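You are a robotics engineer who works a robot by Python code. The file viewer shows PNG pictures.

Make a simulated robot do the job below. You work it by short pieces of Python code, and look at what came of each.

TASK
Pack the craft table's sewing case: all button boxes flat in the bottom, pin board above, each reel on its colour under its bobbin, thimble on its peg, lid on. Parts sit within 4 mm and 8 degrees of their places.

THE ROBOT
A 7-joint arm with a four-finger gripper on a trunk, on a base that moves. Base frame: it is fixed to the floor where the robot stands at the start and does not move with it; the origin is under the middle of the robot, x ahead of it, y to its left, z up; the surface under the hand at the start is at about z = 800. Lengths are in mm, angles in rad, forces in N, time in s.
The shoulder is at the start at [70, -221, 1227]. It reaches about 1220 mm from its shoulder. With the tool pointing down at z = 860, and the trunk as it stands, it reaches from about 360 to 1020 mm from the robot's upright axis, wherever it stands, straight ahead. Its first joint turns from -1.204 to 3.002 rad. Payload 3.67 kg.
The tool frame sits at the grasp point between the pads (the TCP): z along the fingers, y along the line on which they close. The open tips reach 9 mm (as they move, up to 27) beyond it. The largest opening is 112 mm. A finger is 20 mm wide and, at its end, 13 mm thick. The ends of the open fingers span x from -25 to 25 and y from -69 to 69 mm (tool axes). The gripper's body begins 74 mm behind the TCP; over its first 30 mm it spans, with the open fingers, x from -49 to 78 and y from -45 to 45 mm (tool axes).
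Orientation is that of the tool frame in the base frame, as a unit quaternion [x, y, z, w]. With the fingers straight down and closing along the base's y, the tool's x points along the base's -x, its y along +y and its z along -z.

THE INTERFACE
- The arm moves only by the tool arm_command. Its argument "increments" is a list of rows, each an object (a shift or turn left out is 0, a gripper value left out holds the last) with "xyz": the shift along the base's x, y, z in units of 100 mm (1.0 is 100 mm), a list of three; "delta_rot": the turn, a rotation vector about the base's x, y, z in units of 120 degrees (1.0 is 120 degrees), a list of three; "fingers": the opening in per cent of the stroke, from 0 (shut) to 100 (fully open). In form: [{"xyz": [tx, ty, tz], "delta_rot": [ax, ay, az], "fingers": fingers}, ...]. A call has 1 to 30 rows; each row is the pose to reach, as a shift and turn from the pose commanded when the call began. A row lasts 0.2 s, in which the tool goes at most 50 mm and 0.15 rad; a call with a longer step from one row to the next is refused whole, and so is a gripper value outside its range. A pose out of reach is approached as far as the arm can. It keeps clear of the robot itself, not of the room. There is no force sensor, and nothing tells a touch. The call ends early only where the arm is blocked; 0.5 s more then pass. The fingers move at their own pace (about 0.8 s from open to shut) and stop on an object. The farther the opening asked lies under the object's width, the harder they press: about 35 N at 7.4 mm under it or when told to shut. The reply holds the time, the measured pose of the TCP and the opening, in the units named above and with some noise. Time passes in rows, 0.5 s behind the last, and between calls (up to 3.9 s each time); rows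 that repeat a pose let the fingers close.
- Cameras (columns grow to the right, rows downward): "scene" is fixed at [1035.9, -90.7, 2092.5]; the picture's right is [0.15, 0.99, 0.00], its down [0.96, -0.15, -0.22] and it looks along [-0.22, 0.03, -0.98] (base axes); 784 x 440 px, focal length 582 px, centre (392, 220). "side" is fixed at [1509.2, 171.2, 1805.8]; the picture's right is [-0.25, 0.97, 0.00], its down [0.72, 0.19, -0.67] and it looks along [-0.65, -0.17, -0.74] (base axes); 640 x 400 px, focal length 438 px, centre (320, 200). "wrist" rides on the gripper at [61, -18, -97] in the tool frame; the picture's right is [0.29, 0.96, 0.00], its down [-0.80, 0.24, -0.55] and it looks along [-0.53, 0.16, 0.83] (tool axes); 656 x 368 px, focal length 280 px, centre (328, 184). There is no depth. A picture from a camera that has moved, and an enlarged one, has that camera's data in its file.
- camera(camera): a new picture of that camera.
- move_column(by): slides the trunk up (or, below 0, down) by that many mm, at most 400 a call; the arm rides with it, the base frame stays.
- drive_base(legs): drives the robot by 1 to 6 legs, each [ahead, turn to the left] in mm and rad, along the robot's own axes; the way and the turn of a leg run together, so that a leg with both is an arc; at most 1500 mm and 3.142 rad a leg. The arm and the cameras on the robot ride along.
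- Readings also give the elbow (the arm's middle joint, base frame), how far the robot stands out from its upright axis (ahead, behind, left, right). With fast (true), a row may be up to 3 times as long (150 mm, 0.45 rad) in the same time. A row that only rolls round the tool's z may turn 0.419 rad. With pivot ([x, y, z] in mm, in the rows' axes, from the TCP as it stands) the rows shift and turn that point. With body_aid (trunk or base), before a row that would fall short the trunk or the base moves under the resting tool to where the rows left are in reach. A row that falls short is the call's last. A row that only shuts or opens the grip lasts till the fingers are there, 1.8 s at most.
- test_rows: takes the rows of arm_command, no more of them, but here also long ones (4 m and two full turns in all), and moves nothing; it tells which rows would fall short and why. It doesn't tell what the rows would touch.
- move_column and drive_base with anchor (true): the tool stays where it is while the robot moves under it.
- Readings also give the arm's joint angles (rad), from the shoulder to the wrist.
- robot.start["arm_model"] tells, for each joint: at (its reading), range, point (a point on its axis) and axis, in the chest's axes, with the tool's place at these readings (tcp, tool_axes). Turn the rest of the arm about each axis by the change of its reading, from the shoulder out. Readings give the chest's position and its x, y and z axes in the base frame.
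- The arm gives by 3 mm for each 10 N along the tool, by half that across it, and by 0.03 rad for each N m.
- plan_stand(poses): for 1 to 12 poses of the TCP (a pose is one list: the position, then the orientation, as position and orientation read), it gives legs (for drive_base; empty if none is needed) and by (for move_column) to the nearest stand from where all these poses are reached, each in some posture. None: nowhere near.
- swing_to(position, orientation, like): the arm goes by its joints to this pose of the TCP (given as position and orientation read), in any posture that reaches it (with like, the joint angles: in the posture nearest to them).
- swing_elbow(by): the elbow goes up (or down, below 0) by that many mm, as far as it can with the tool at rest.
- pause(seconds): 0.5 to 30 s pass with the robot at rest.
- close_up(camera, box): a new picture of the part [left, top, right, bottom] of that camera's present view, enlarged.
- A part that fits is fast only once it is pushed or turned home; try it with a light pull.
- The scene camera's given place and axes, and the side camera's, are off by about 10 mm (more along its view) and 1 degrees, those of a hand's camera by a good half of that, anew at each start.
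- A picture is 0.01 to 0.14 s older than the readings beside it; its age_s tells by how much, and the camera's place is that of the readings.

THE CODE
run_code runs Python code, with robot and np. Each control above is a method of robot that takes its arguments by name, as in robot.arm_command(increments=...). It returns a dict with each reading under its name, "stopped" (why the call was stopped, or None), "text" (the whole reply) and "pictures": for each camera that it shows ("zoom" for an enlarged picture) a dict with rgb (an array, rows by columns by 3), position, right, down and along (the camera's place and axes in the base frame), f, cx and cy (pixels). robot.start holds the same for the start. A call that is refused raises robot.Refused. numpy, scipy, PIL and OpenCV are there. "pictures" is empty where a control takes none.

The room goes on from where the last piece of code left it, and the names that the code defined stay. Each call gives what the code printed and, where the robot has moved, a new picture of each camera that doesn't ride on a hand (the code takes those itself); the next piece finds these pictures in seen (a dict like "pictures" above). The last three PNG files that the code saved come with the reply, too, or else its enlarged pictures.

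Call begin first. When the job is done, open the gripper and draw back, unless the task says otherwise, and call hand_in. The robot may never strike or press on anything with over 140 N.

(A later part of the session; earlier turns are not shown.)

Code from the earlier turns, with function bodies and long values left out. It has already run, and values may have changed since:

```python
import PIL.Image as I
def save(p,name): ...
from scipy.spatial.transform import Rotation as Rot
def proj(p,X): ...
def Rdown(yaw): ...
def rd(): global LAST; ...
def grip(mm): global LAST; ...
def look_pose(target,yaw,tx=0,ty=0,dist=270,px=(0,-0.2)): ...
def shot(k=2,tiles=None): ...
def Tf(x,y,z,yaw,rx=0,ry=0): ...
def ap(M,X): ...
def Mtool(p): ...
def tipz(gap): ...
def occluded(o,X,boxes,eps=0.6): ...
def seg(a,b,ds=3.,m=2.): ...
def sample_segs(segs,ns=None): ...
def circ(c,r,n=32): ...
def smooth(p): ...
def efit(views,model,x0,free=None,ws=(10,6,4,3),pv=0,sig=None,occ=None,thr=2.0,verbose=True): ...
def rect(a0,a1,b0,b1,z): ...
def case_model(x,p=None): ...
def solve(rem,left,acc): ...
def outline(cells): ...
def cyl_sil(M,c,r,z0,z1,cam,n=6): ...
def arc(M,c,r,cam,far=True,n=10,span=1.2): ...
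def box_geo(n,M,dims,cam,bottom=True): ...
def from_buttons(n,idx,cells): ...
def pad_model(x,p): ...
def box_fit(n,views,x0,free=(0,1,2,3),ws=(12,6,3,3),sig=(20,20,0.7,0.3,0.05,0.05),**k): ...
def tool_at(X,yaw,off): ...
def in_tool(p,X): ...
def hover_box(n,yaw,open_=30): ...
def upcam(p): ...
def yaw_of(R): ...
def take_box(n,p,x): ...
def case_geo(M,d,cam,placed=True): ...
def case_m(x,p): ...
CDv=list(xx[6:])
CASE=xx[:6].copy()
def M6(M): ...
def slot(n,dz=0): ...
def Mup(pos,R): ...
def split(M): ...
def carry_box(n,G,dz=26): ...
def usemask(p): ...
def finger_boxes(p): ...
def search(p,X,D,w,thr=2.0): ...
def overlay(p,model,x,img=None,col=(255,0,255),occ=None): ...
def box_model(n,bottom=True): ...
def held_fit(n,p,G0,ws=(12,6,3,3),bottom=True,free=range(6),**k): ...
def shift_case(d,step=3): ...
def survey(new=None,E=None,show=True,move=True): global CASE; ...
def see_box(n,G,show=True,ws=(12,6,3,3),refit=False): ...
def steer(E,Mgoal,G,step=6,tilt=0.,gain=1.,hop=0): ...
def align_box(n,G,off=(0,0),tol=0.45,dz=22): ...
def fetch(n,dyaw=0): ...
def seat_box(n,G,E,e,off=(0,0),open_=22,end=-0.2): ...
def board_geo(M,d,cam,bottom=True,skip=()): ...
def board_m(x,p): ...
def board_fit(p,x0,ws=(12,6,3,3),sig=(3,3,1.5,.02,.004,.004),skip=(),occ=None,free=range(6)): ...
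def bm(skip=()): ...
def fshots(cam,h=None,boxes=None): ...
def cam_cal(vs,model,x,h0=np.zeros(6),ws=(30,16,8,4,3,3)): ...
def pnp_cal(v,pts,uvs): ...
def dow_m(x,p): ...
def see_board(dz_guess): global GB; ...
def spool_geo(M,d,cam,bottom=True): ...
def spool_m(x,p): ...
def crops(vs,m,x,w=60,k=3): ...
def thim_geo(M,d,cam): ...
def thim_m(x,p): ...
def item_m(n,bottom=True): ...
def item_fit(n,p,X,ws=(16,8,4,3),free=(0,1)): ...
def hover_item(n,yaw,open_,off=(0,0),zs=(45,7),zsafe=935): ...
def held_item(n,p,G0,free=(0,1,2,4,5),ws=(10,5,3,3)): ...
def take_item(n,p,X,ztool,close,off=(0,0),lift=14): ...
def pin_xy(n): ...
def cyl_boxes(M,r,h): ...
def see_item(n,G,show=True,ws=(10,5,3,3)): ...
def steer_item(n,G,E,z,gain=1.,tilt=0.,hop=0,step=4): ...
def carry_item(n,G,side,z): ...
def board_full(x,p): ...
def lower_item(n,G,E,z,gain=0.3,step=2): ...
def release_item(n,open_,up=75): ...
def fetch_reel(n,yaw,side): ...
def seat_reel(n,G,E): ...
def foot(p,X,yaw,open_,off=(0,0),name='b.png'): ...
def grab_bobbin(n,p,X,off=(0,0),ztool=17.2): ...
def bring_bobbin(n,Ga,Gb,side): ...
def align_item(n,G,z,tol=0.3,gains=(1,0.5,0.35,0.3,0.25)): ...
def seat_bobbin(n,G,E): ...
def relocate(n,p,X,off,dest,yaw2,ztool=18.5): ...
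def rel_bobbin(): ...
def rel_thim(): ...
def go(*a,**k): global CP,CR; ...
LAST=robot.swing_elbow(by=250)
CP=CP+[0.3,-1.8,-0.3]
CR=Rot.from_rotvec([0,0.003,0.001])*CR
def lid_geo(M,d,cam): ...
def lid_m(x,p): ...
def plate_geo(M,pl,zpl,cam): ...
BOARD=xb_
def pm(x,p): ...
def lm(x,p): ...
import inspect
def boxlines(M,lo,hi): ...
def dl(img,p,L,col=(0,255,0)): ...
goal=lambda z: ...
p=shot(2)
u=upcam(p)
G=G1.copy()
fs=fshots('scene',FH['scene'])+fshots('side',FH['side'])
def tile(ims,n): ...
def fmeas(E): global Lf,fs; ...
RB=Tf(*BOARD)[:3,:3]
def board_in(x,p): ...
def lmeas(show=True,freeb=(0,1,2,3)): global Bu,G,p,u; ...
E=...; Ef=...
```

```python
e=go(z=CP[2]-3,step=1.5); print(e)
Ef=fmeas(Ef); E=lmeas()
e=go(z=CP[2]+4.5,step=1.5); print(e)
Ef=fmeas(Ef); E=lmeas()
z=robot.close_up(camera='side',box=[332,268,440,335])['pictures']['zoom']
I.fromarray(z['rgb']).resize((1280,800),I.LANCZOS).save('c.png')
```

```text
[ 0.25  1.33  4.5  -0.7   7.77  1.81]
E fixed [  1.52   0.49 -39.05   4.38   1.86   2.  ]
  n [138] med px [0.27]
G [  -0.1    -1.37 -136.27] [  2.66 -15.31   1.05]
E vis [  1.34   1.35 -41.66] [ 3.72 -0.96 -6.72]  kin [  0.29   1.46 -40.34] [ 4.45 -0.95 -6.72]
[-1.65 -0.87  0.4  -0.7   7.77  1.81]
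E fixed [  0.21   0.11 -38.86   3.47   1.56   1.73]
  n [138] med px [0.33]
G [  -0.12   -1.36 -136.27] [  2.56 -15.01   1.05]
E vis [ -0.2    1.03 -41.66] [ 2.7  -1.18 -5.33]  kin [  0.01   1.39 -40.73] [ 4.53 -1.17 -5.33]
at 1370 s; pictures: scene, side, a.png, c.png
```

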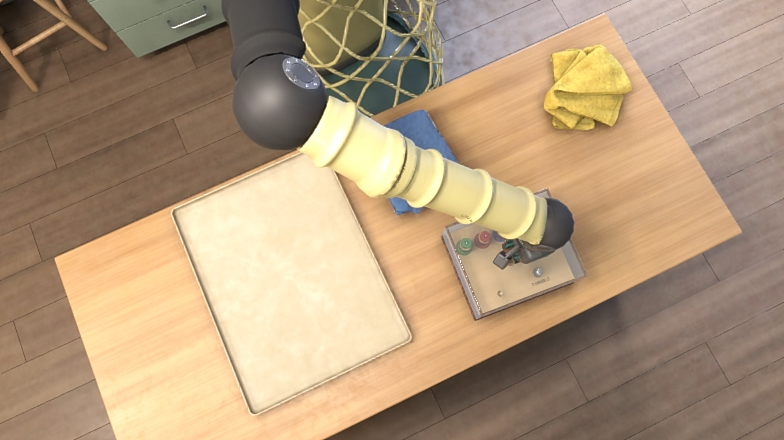

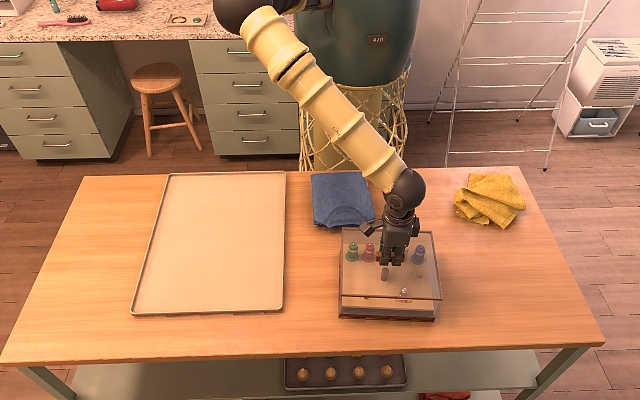

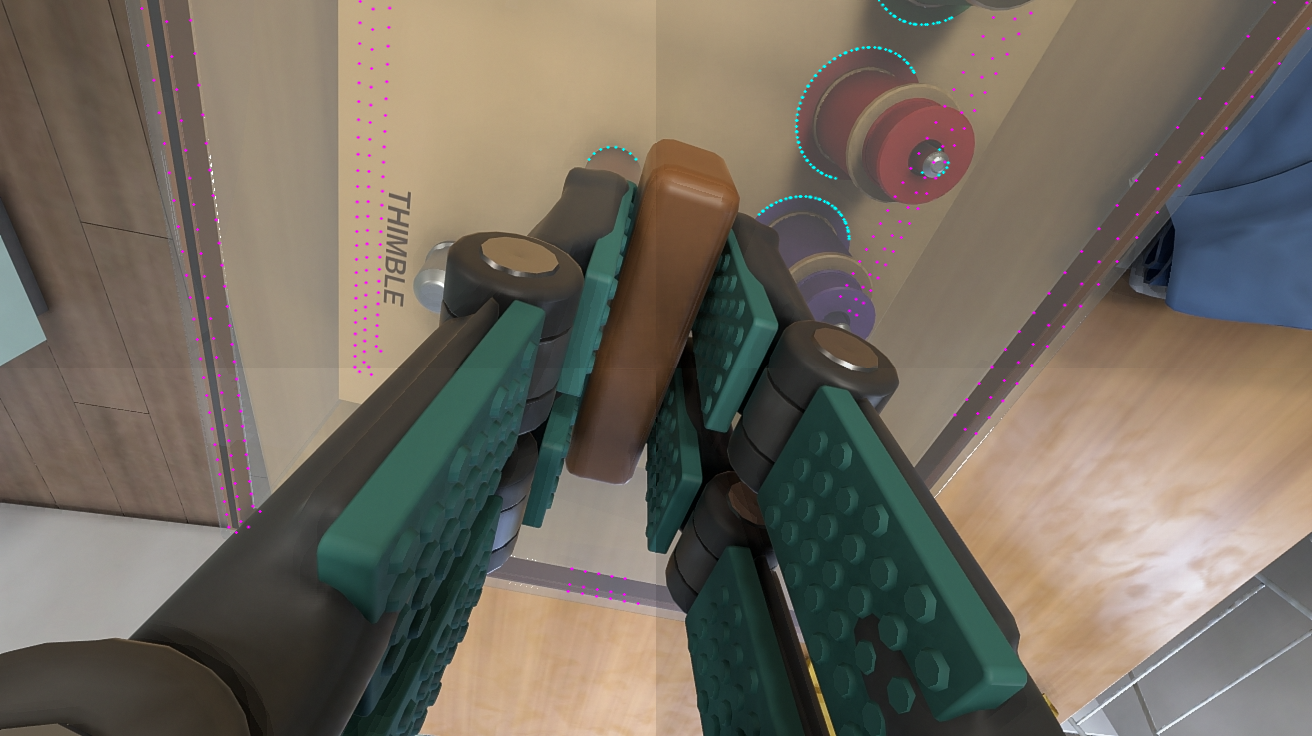

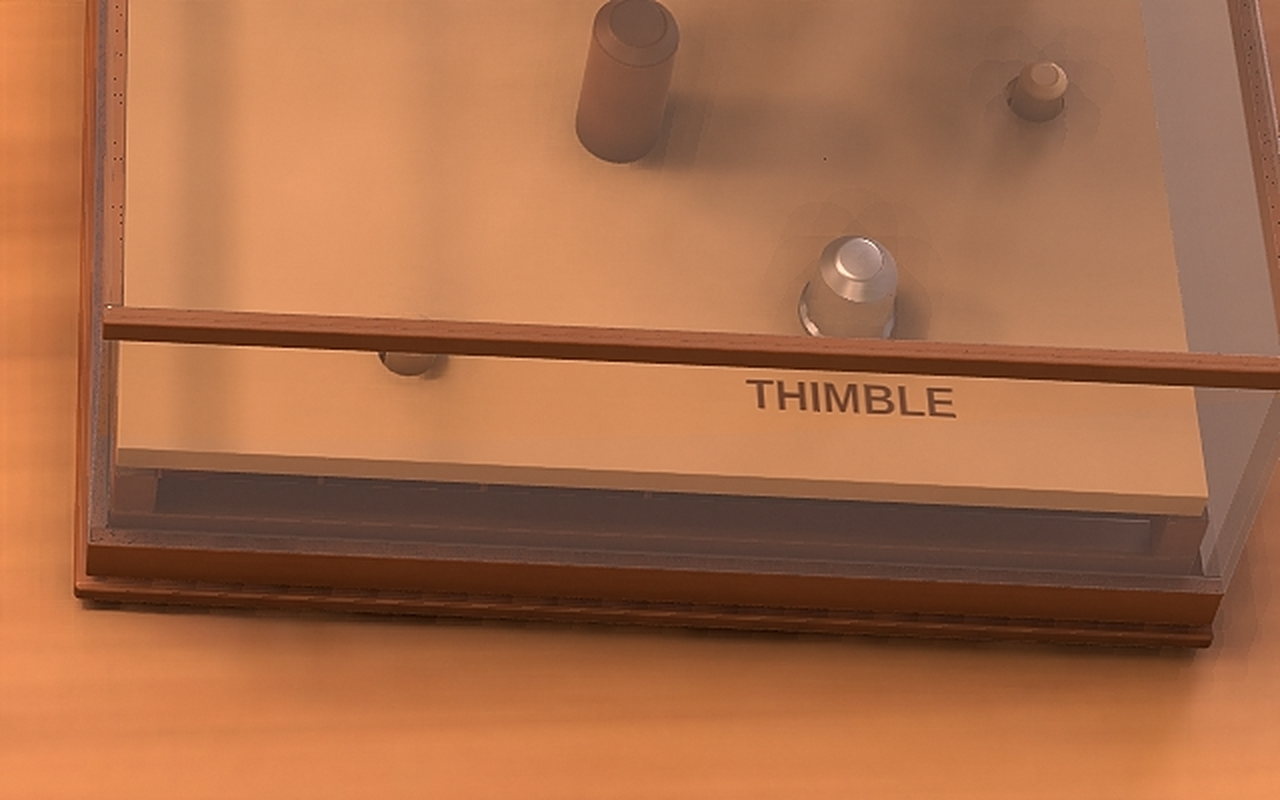

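```python
print(grip(20)); print(grip(42))
print(go(z=CP[2]+75,step=12))
rd()
p=shot(2)
Lw=M6(Tf(*BOARD)@Tf(*E)); Lw[4:]=0
def lm_top(x,p):
    X,D,B=lm(x,p); return X,D,list(B)+[(Tf(*BOARD),[-93.5,-110.6,-6],[93.5,110.6,0]),(Tf(*CASE),[-94,-111,0],[94,111,25])]
Lw,vs,H=efit([p],lm_top,Lw,free=[0,1,2,3],ws=(6,4,3))
Bw,vs,H=efit([p],board_in,BOARD,free=[0,1,2,3],ws=(6,4,3),occ=lm(Lw,p)[2])
print(Lw,Bw,M6(np.linalg.inv(Tf(*Bw))@Tf(*Lw))*[1,1,1,1e3,1e3,1e3])
img=overlay(p,lm_top,Lw); I.fromarray(img).save('a.png')
Ef=fmeas(Ef)
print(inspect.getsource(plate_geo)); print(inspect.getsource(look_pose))
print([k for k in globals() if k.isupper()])
```

```text
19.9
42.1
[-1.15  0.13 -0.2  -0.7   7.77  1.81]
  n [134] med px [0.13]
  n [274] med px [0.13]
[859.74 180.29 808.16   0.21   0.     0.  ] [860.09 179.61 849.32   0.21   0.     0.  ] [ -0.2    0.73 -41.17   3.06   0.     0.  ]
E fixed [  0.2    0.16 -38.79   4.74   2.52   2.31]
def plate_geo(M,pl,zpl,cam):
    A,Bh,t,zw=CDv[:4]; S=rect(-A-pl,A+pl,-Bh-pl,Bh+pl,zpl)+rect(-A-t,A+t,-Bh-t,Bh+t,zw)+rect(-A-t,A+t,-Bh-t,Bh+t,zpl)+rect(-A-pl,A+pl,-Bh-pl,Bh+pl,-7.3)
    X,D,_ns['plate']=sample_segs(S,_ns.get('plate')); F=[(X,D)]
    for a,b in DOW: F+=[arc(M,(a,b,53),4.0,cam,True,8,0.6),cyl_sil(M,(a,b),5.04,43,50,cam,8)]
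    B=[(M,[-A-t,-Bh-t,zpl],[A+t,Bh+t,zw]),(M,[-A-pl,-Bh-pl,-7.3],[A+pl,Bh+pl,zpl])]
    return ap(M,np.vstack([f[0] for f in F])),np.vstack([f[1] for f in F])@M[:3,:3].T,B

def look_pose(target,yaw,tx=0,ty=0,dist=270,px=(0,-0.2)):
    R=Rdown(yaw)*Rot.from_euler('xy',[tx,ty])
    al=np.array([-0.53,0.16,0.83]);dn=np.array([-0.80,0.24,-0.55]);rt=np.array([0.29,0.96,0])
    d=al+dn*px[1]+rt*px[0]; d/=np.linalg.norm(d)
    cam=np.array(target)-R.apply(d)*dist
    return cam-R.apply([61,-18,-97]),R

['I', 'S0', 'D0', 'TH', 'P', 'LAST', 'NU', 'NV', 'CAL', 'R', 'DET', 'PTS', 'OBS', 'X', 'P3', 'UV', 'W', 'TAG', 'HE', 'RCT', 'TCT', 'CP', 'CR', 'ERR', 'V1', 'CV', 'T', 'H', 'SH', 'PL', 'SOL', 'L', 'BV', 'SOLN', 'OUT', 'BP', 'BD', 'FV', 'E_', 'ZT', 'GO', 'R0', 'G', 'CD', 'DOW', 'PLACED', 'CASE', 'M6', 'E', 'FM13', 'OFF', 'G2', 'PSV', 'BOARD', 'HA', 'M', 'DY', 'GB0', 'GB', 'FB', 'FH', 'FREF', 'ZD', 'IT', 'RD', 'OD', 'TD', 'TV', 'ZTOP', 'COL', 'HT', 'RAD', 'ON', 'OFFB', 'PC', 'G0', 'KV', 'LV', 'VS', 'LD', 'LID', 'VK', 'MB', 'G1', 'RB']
at 1374 s; pictures: scene, side, a.png
```

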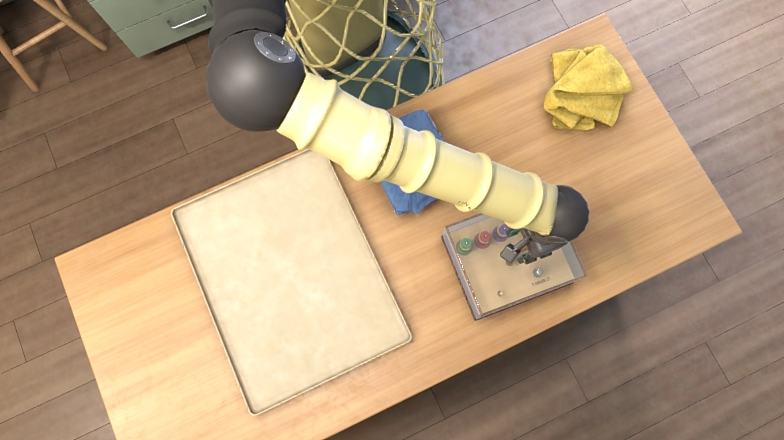

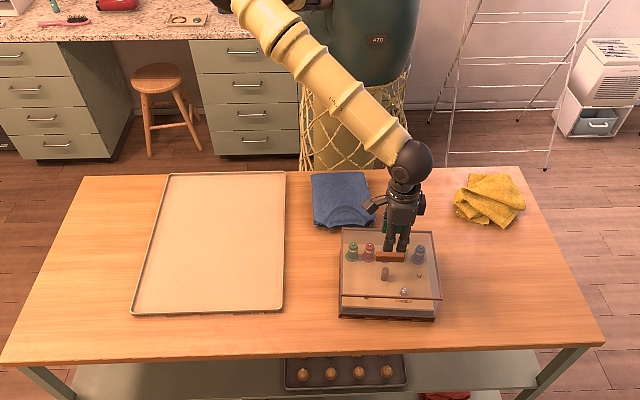

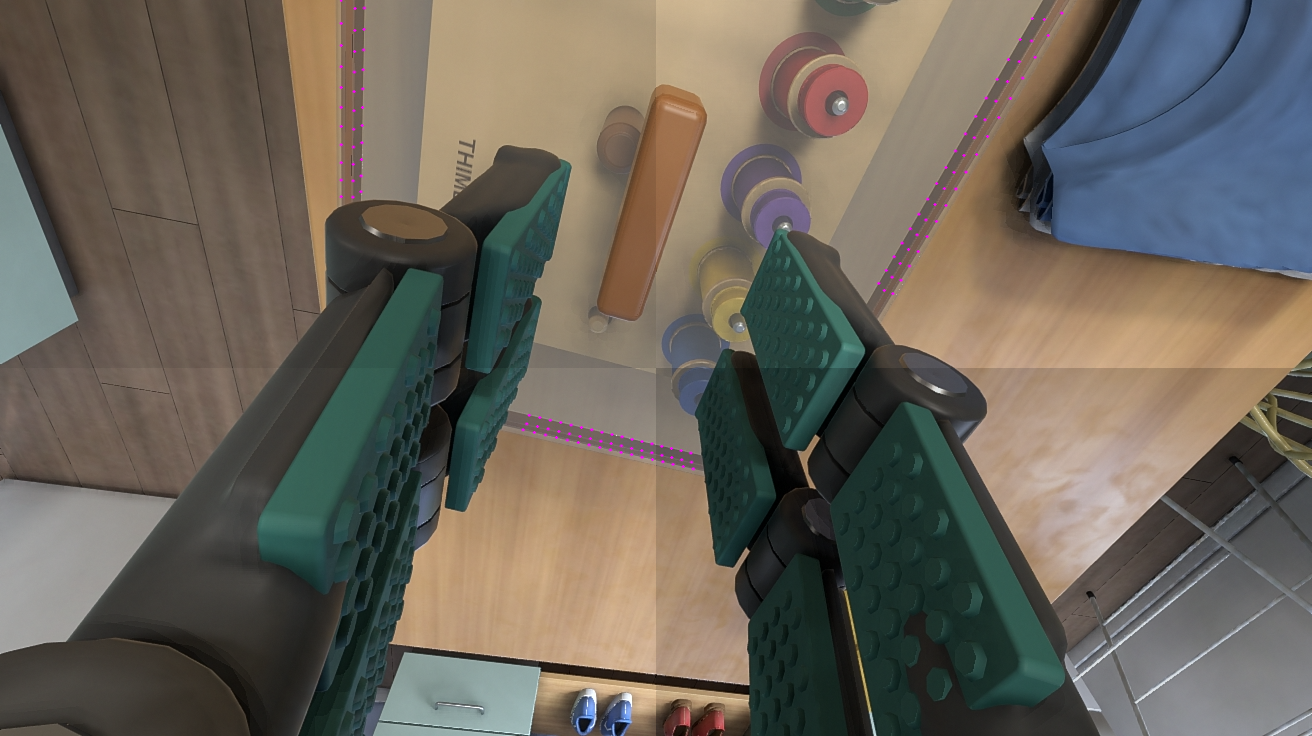

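```python
MC=Tf(*CASE)
pt=ap(MC,np.array([[0,-225,0.]]))[0]; pt[2]=880
Rv=Rdown(CASE[3]+np.pi/2)*Rot.from_euler('y',-0.75)
print(pt,Rv.apply([0,0,1]),pt+Rv.apply([61,-18,-97]))
def rows_for(poses):
    return [{'xyz':list((np.array(P_)-CP)/100),'delta_rot':list((R_*CR.inv()).as_rotvec()/(2*np.pi/3))} for P_,R_ in poses]
r=robot.test_rows(increments=rows_for([([pt[0],pt[1],1020],CR),([pt[0],pt[1],1020],Rv),(pt,Rv)])); print(r['text'])
print(CDv)
```

```text
[909.31 -39.53 880.  ] [-0.15  0.67 -0.73] [ 950.61 -143.86  909.39]
every row is in reach
[np.float64(85.76831326612673), np.float64(102.81986549404782), np.float64(8.410789914173089), np.float64(19.958424418102073), np.float64(34.83504433744695), np.float64(17.694650363058347), np.float64(16.17839252812915), np.float64(50.0), np.float64(5.040760265268548), np.float64(16.0), np.float64(-1.5)]
at 1374 s; pictures: scene, side
```

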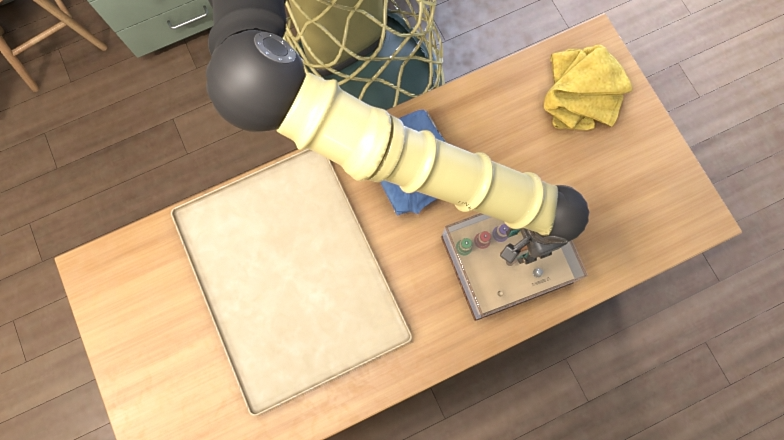

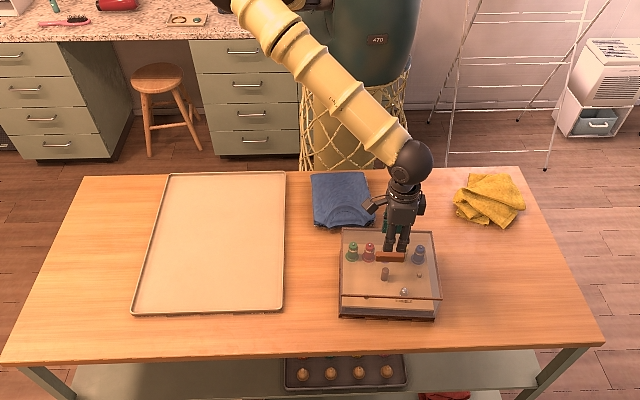

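```python
print(go([pt[0],pt[1],1020],step=30))
print(go(R=Rv,astep=0.1))
print(go(z=950,step=20))
print(LAST['text'])
p=shot(2); save(p,'a.png')
```

```text
[ 1.79 -2.27 -0.9  -0.7   7.77  1.81]
[ 0.49  0.13  0.2  -1.15  0.02  0.54]
[-0.81  0.23  0.1  -1.15  0.02  0.54]
clock: 1383.1
position: [908.5, -39.3, 950.1]
orientation: [0.725, -0.583, -0.285, -0.229]
finger_gap: 42.1
joint angles: [1.78, 1.061, 0.96, 1.616, -0.661, -0.784, -1.353]
elbow: [652.4, -516.4, 1310.9]
trunk travel left (down, up): [-720.0, 120.0]
robot x, y, heading: [59.0, -57.0, 0.429]
stands out: [821.0, 280.0, 300.0, 753.0]
chest position: [60.4, -59.0, 1269.8]
chest axes: [[0.9108, 0.4128, -0.0002], [-0.4128, 0.9108, 0.0007], [0.0005, -0.0006, 1.0]]
at 1383 s; pictures: scene, side, a.png
```

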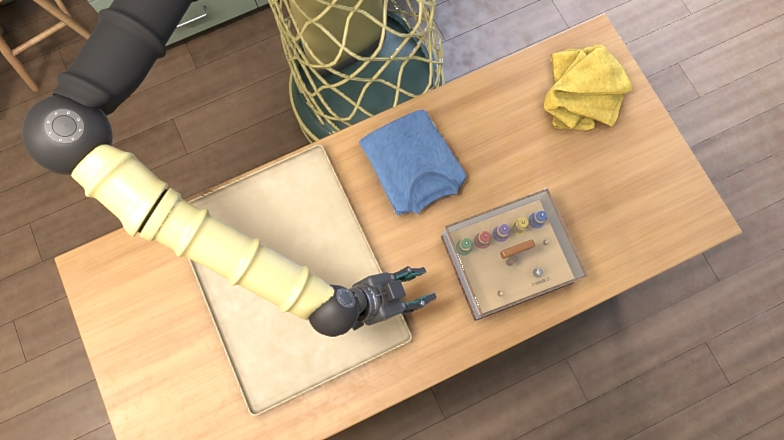

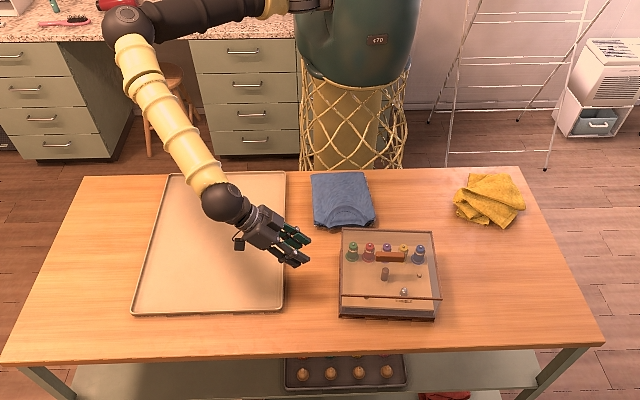

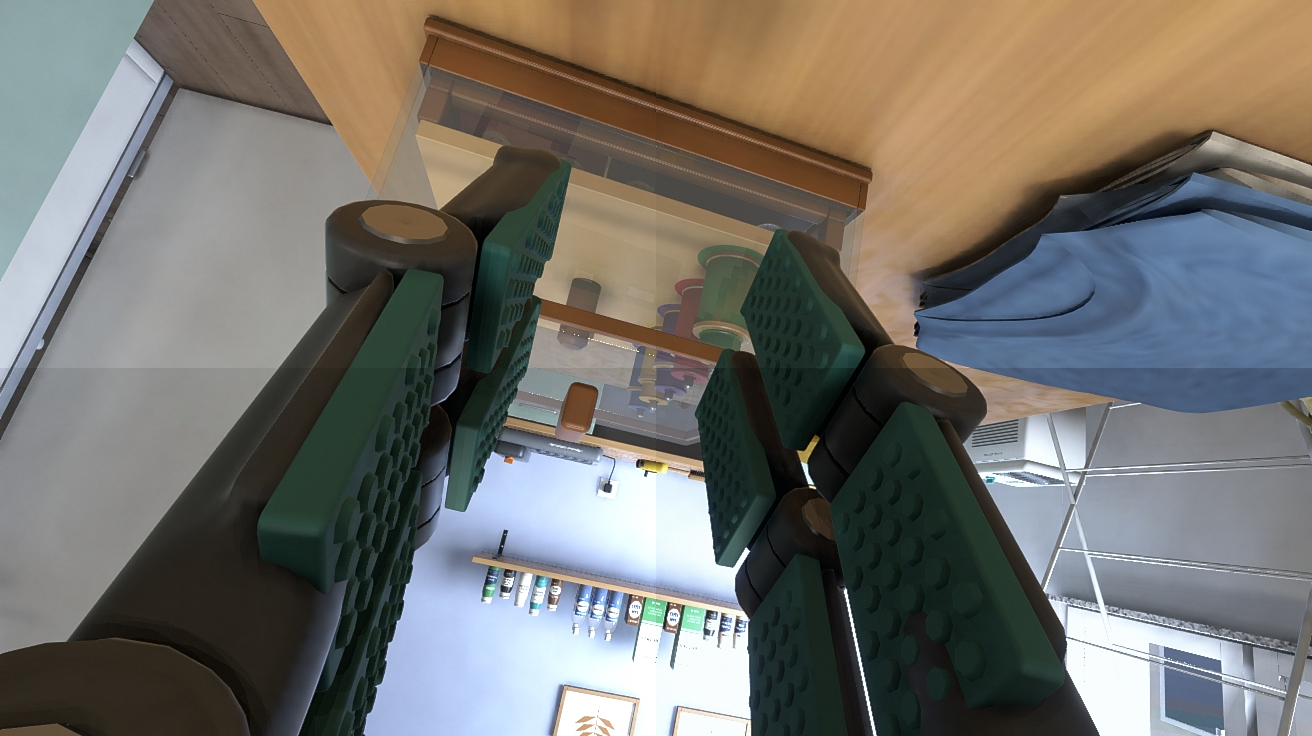

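```python
print(go(z=885,step=15,fingers=100)); rd()
p=shot(2); I.fromarray(p['rgb'][::-1,::-1].copy()).save('a.png')
ims=[]
for a in (1,-1):
    q=proj(p,ap(MC,np.array([[a*88,-117,4.]])))[0]/2
    b=[q[0]-54,q[1]-30.3,q[0]+54,q[1]+30.3]
    z=robot.close_up(camera='wrist',box=[int(round(v)) for v in b])['pictures']['zoom']; ims.append(z['rgb'][::-1,::-1])
I.fromarray(tile(ims[::-1],2)).save('b.png')
```

```text
[ 0.59  0.33 -1.2  -0.15  3.05  4.65]
at 1386 s; pictures: scene, side, a.png, b.png
```

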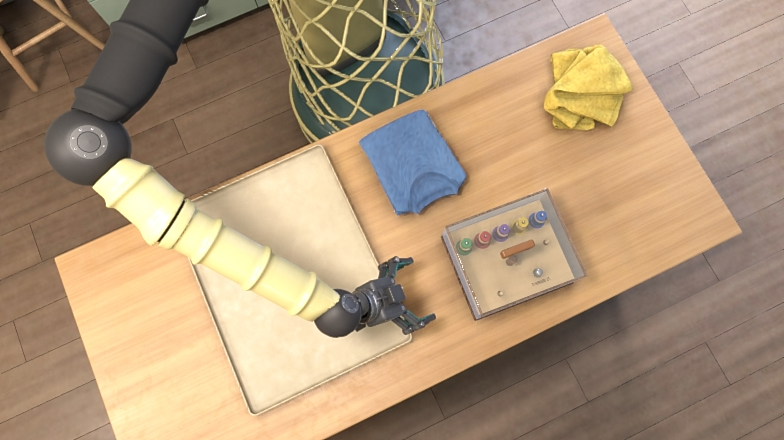

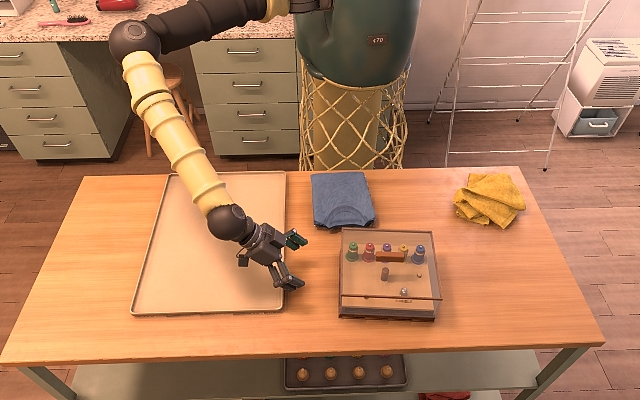

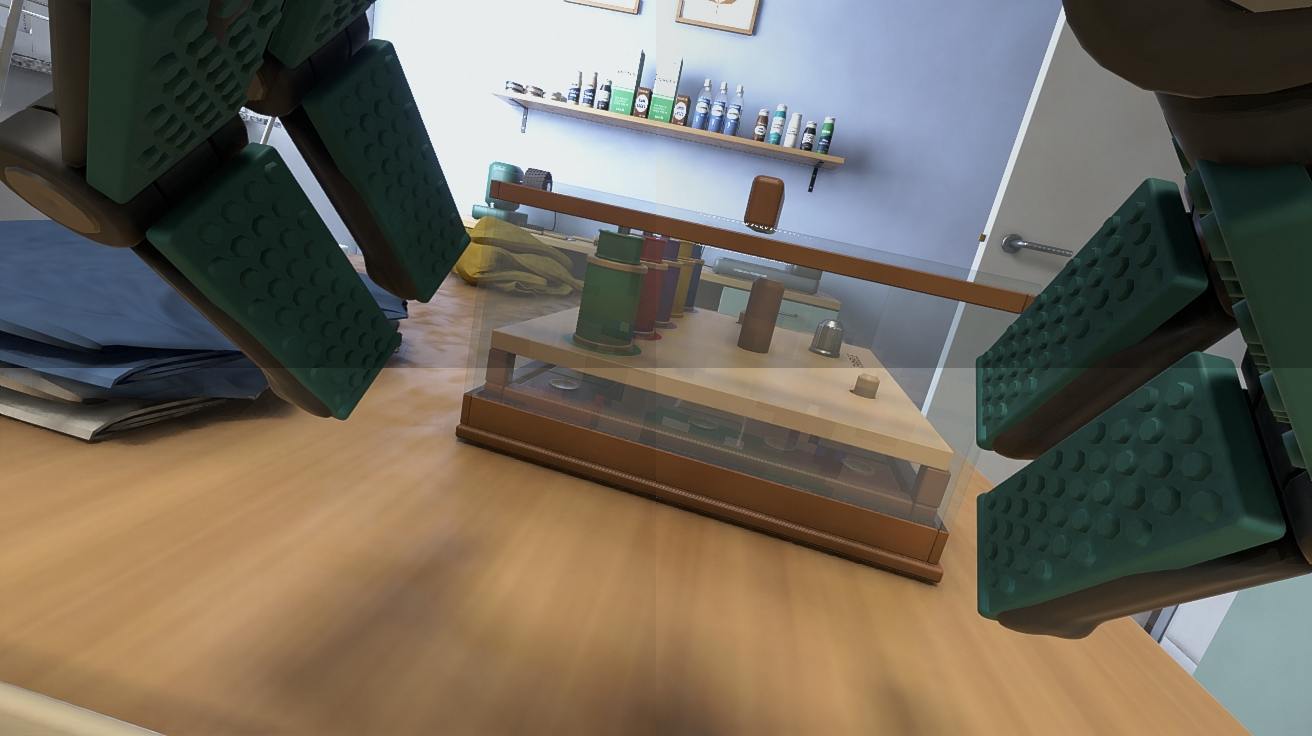

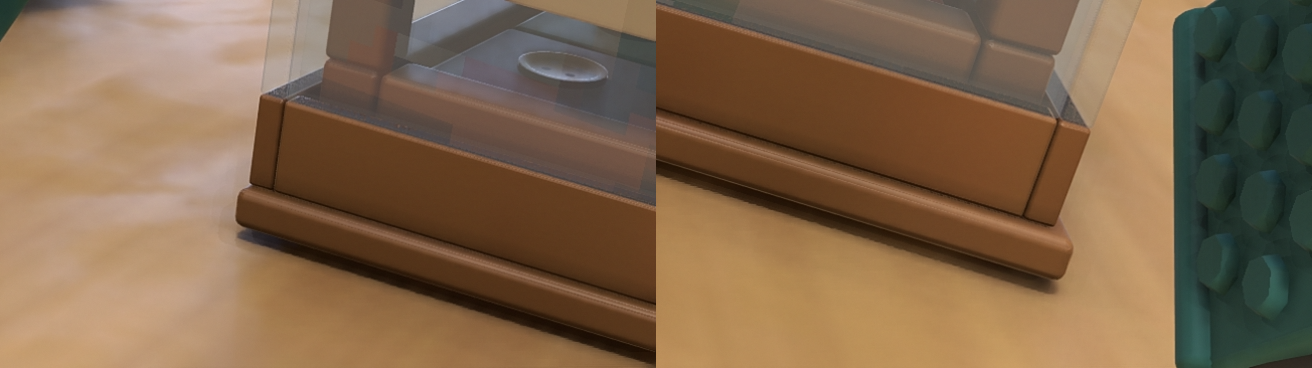

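```python
print(go(z=1060,step=25))
print(go([800,-120,1080],R=CASE[3]+np.pi/2,step=25,astep=0.1)); rd()
s=robot.camera(camera='scene')['pictures']['scene']['rgb']; s0=robot.start['pictures']['scene']['rgb']
d=robot.camera(camera='side')['pictures']['side']['rgb']; d0=robot.start['pictures']['side']['rgb']
I.fromarray(tile([s0,s,d0,d],2)).save('a.png')
z1=robot.close_up(camera='scene',box=[405,185,655,325])['pictures']['zoom']['rgb']
z2=robot.close_up(camera='side',box=[305,220,475,326])['pictures']['zoom']['rgb']
I.fromarray(tile([z1,z2],2)).save('b.png')
print(LAST['text'])
```

```text
[-0.01 -0.87 -0.9   1.76  2.46  2.91]
[ 0.9  -0.7  -0.4  -0.61  5.62 -0.46]
clock: 1393.1
position: [800.8, -120.7, 1079.6]
orientation: [0.779, -0.627, -0.002, 0.002]
finger_gap: 111.8
joint angles: [2.377, 0.998, 0.609, 2.016, -1.283, -1.199, -0.6]
elbow: [601.1, -524.1, 1466.1]
trunk travel left (down, up): [-720.0, 120.0]
robot x, y, heading: [59.0, -57.0, 0.429]
stands out: [729.0, 280.0, 300.0, 747.0]
chest position: [61.7, -58.1, 1272.7]
chest axes: [[0.9108, 0.4128, -0.0002], [-0.4128, 0.9108, 0.0007], [0.0005, -0.0005, 1.0]]
at 1393 s; pictures: scene, side, a.png, b.png
```

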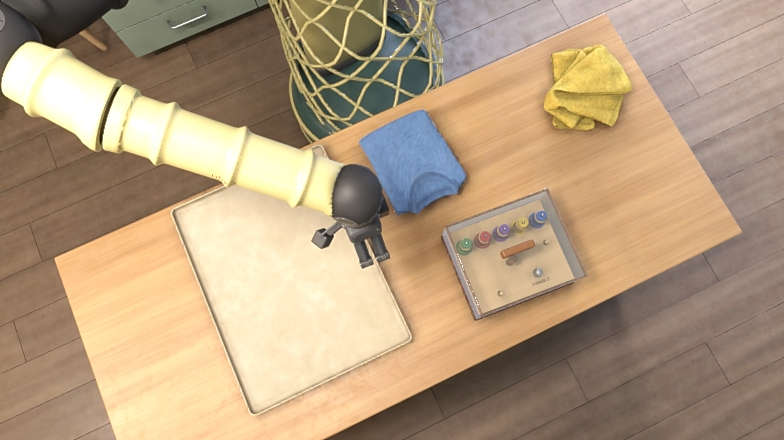

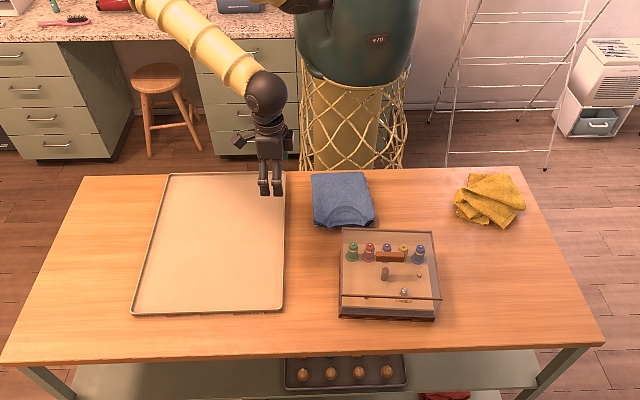

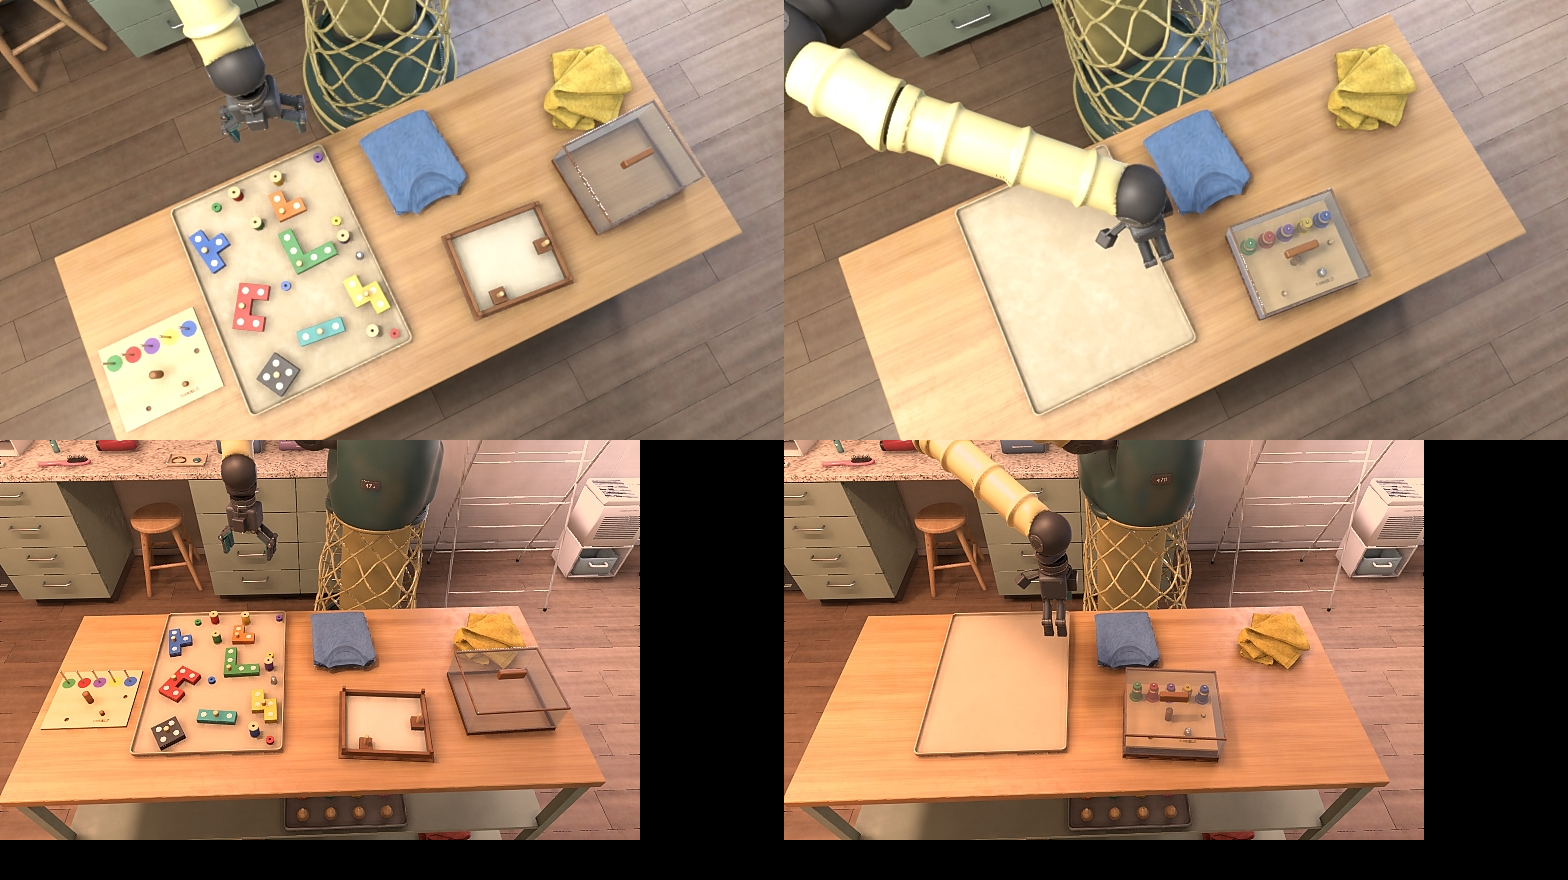

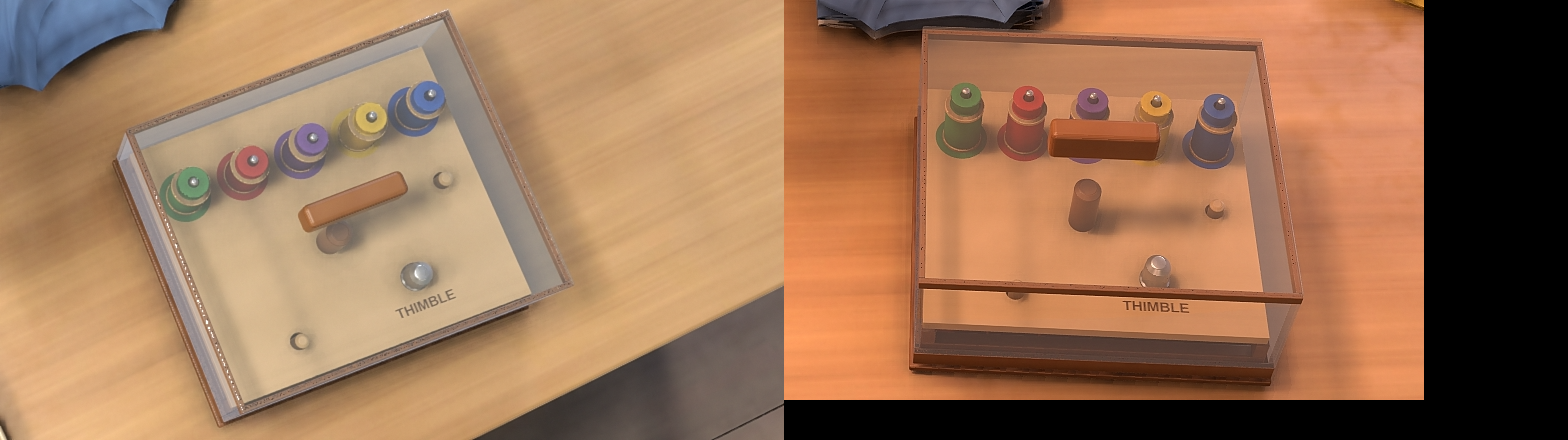

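Request:
hand_in()

```text
Handed in.
```

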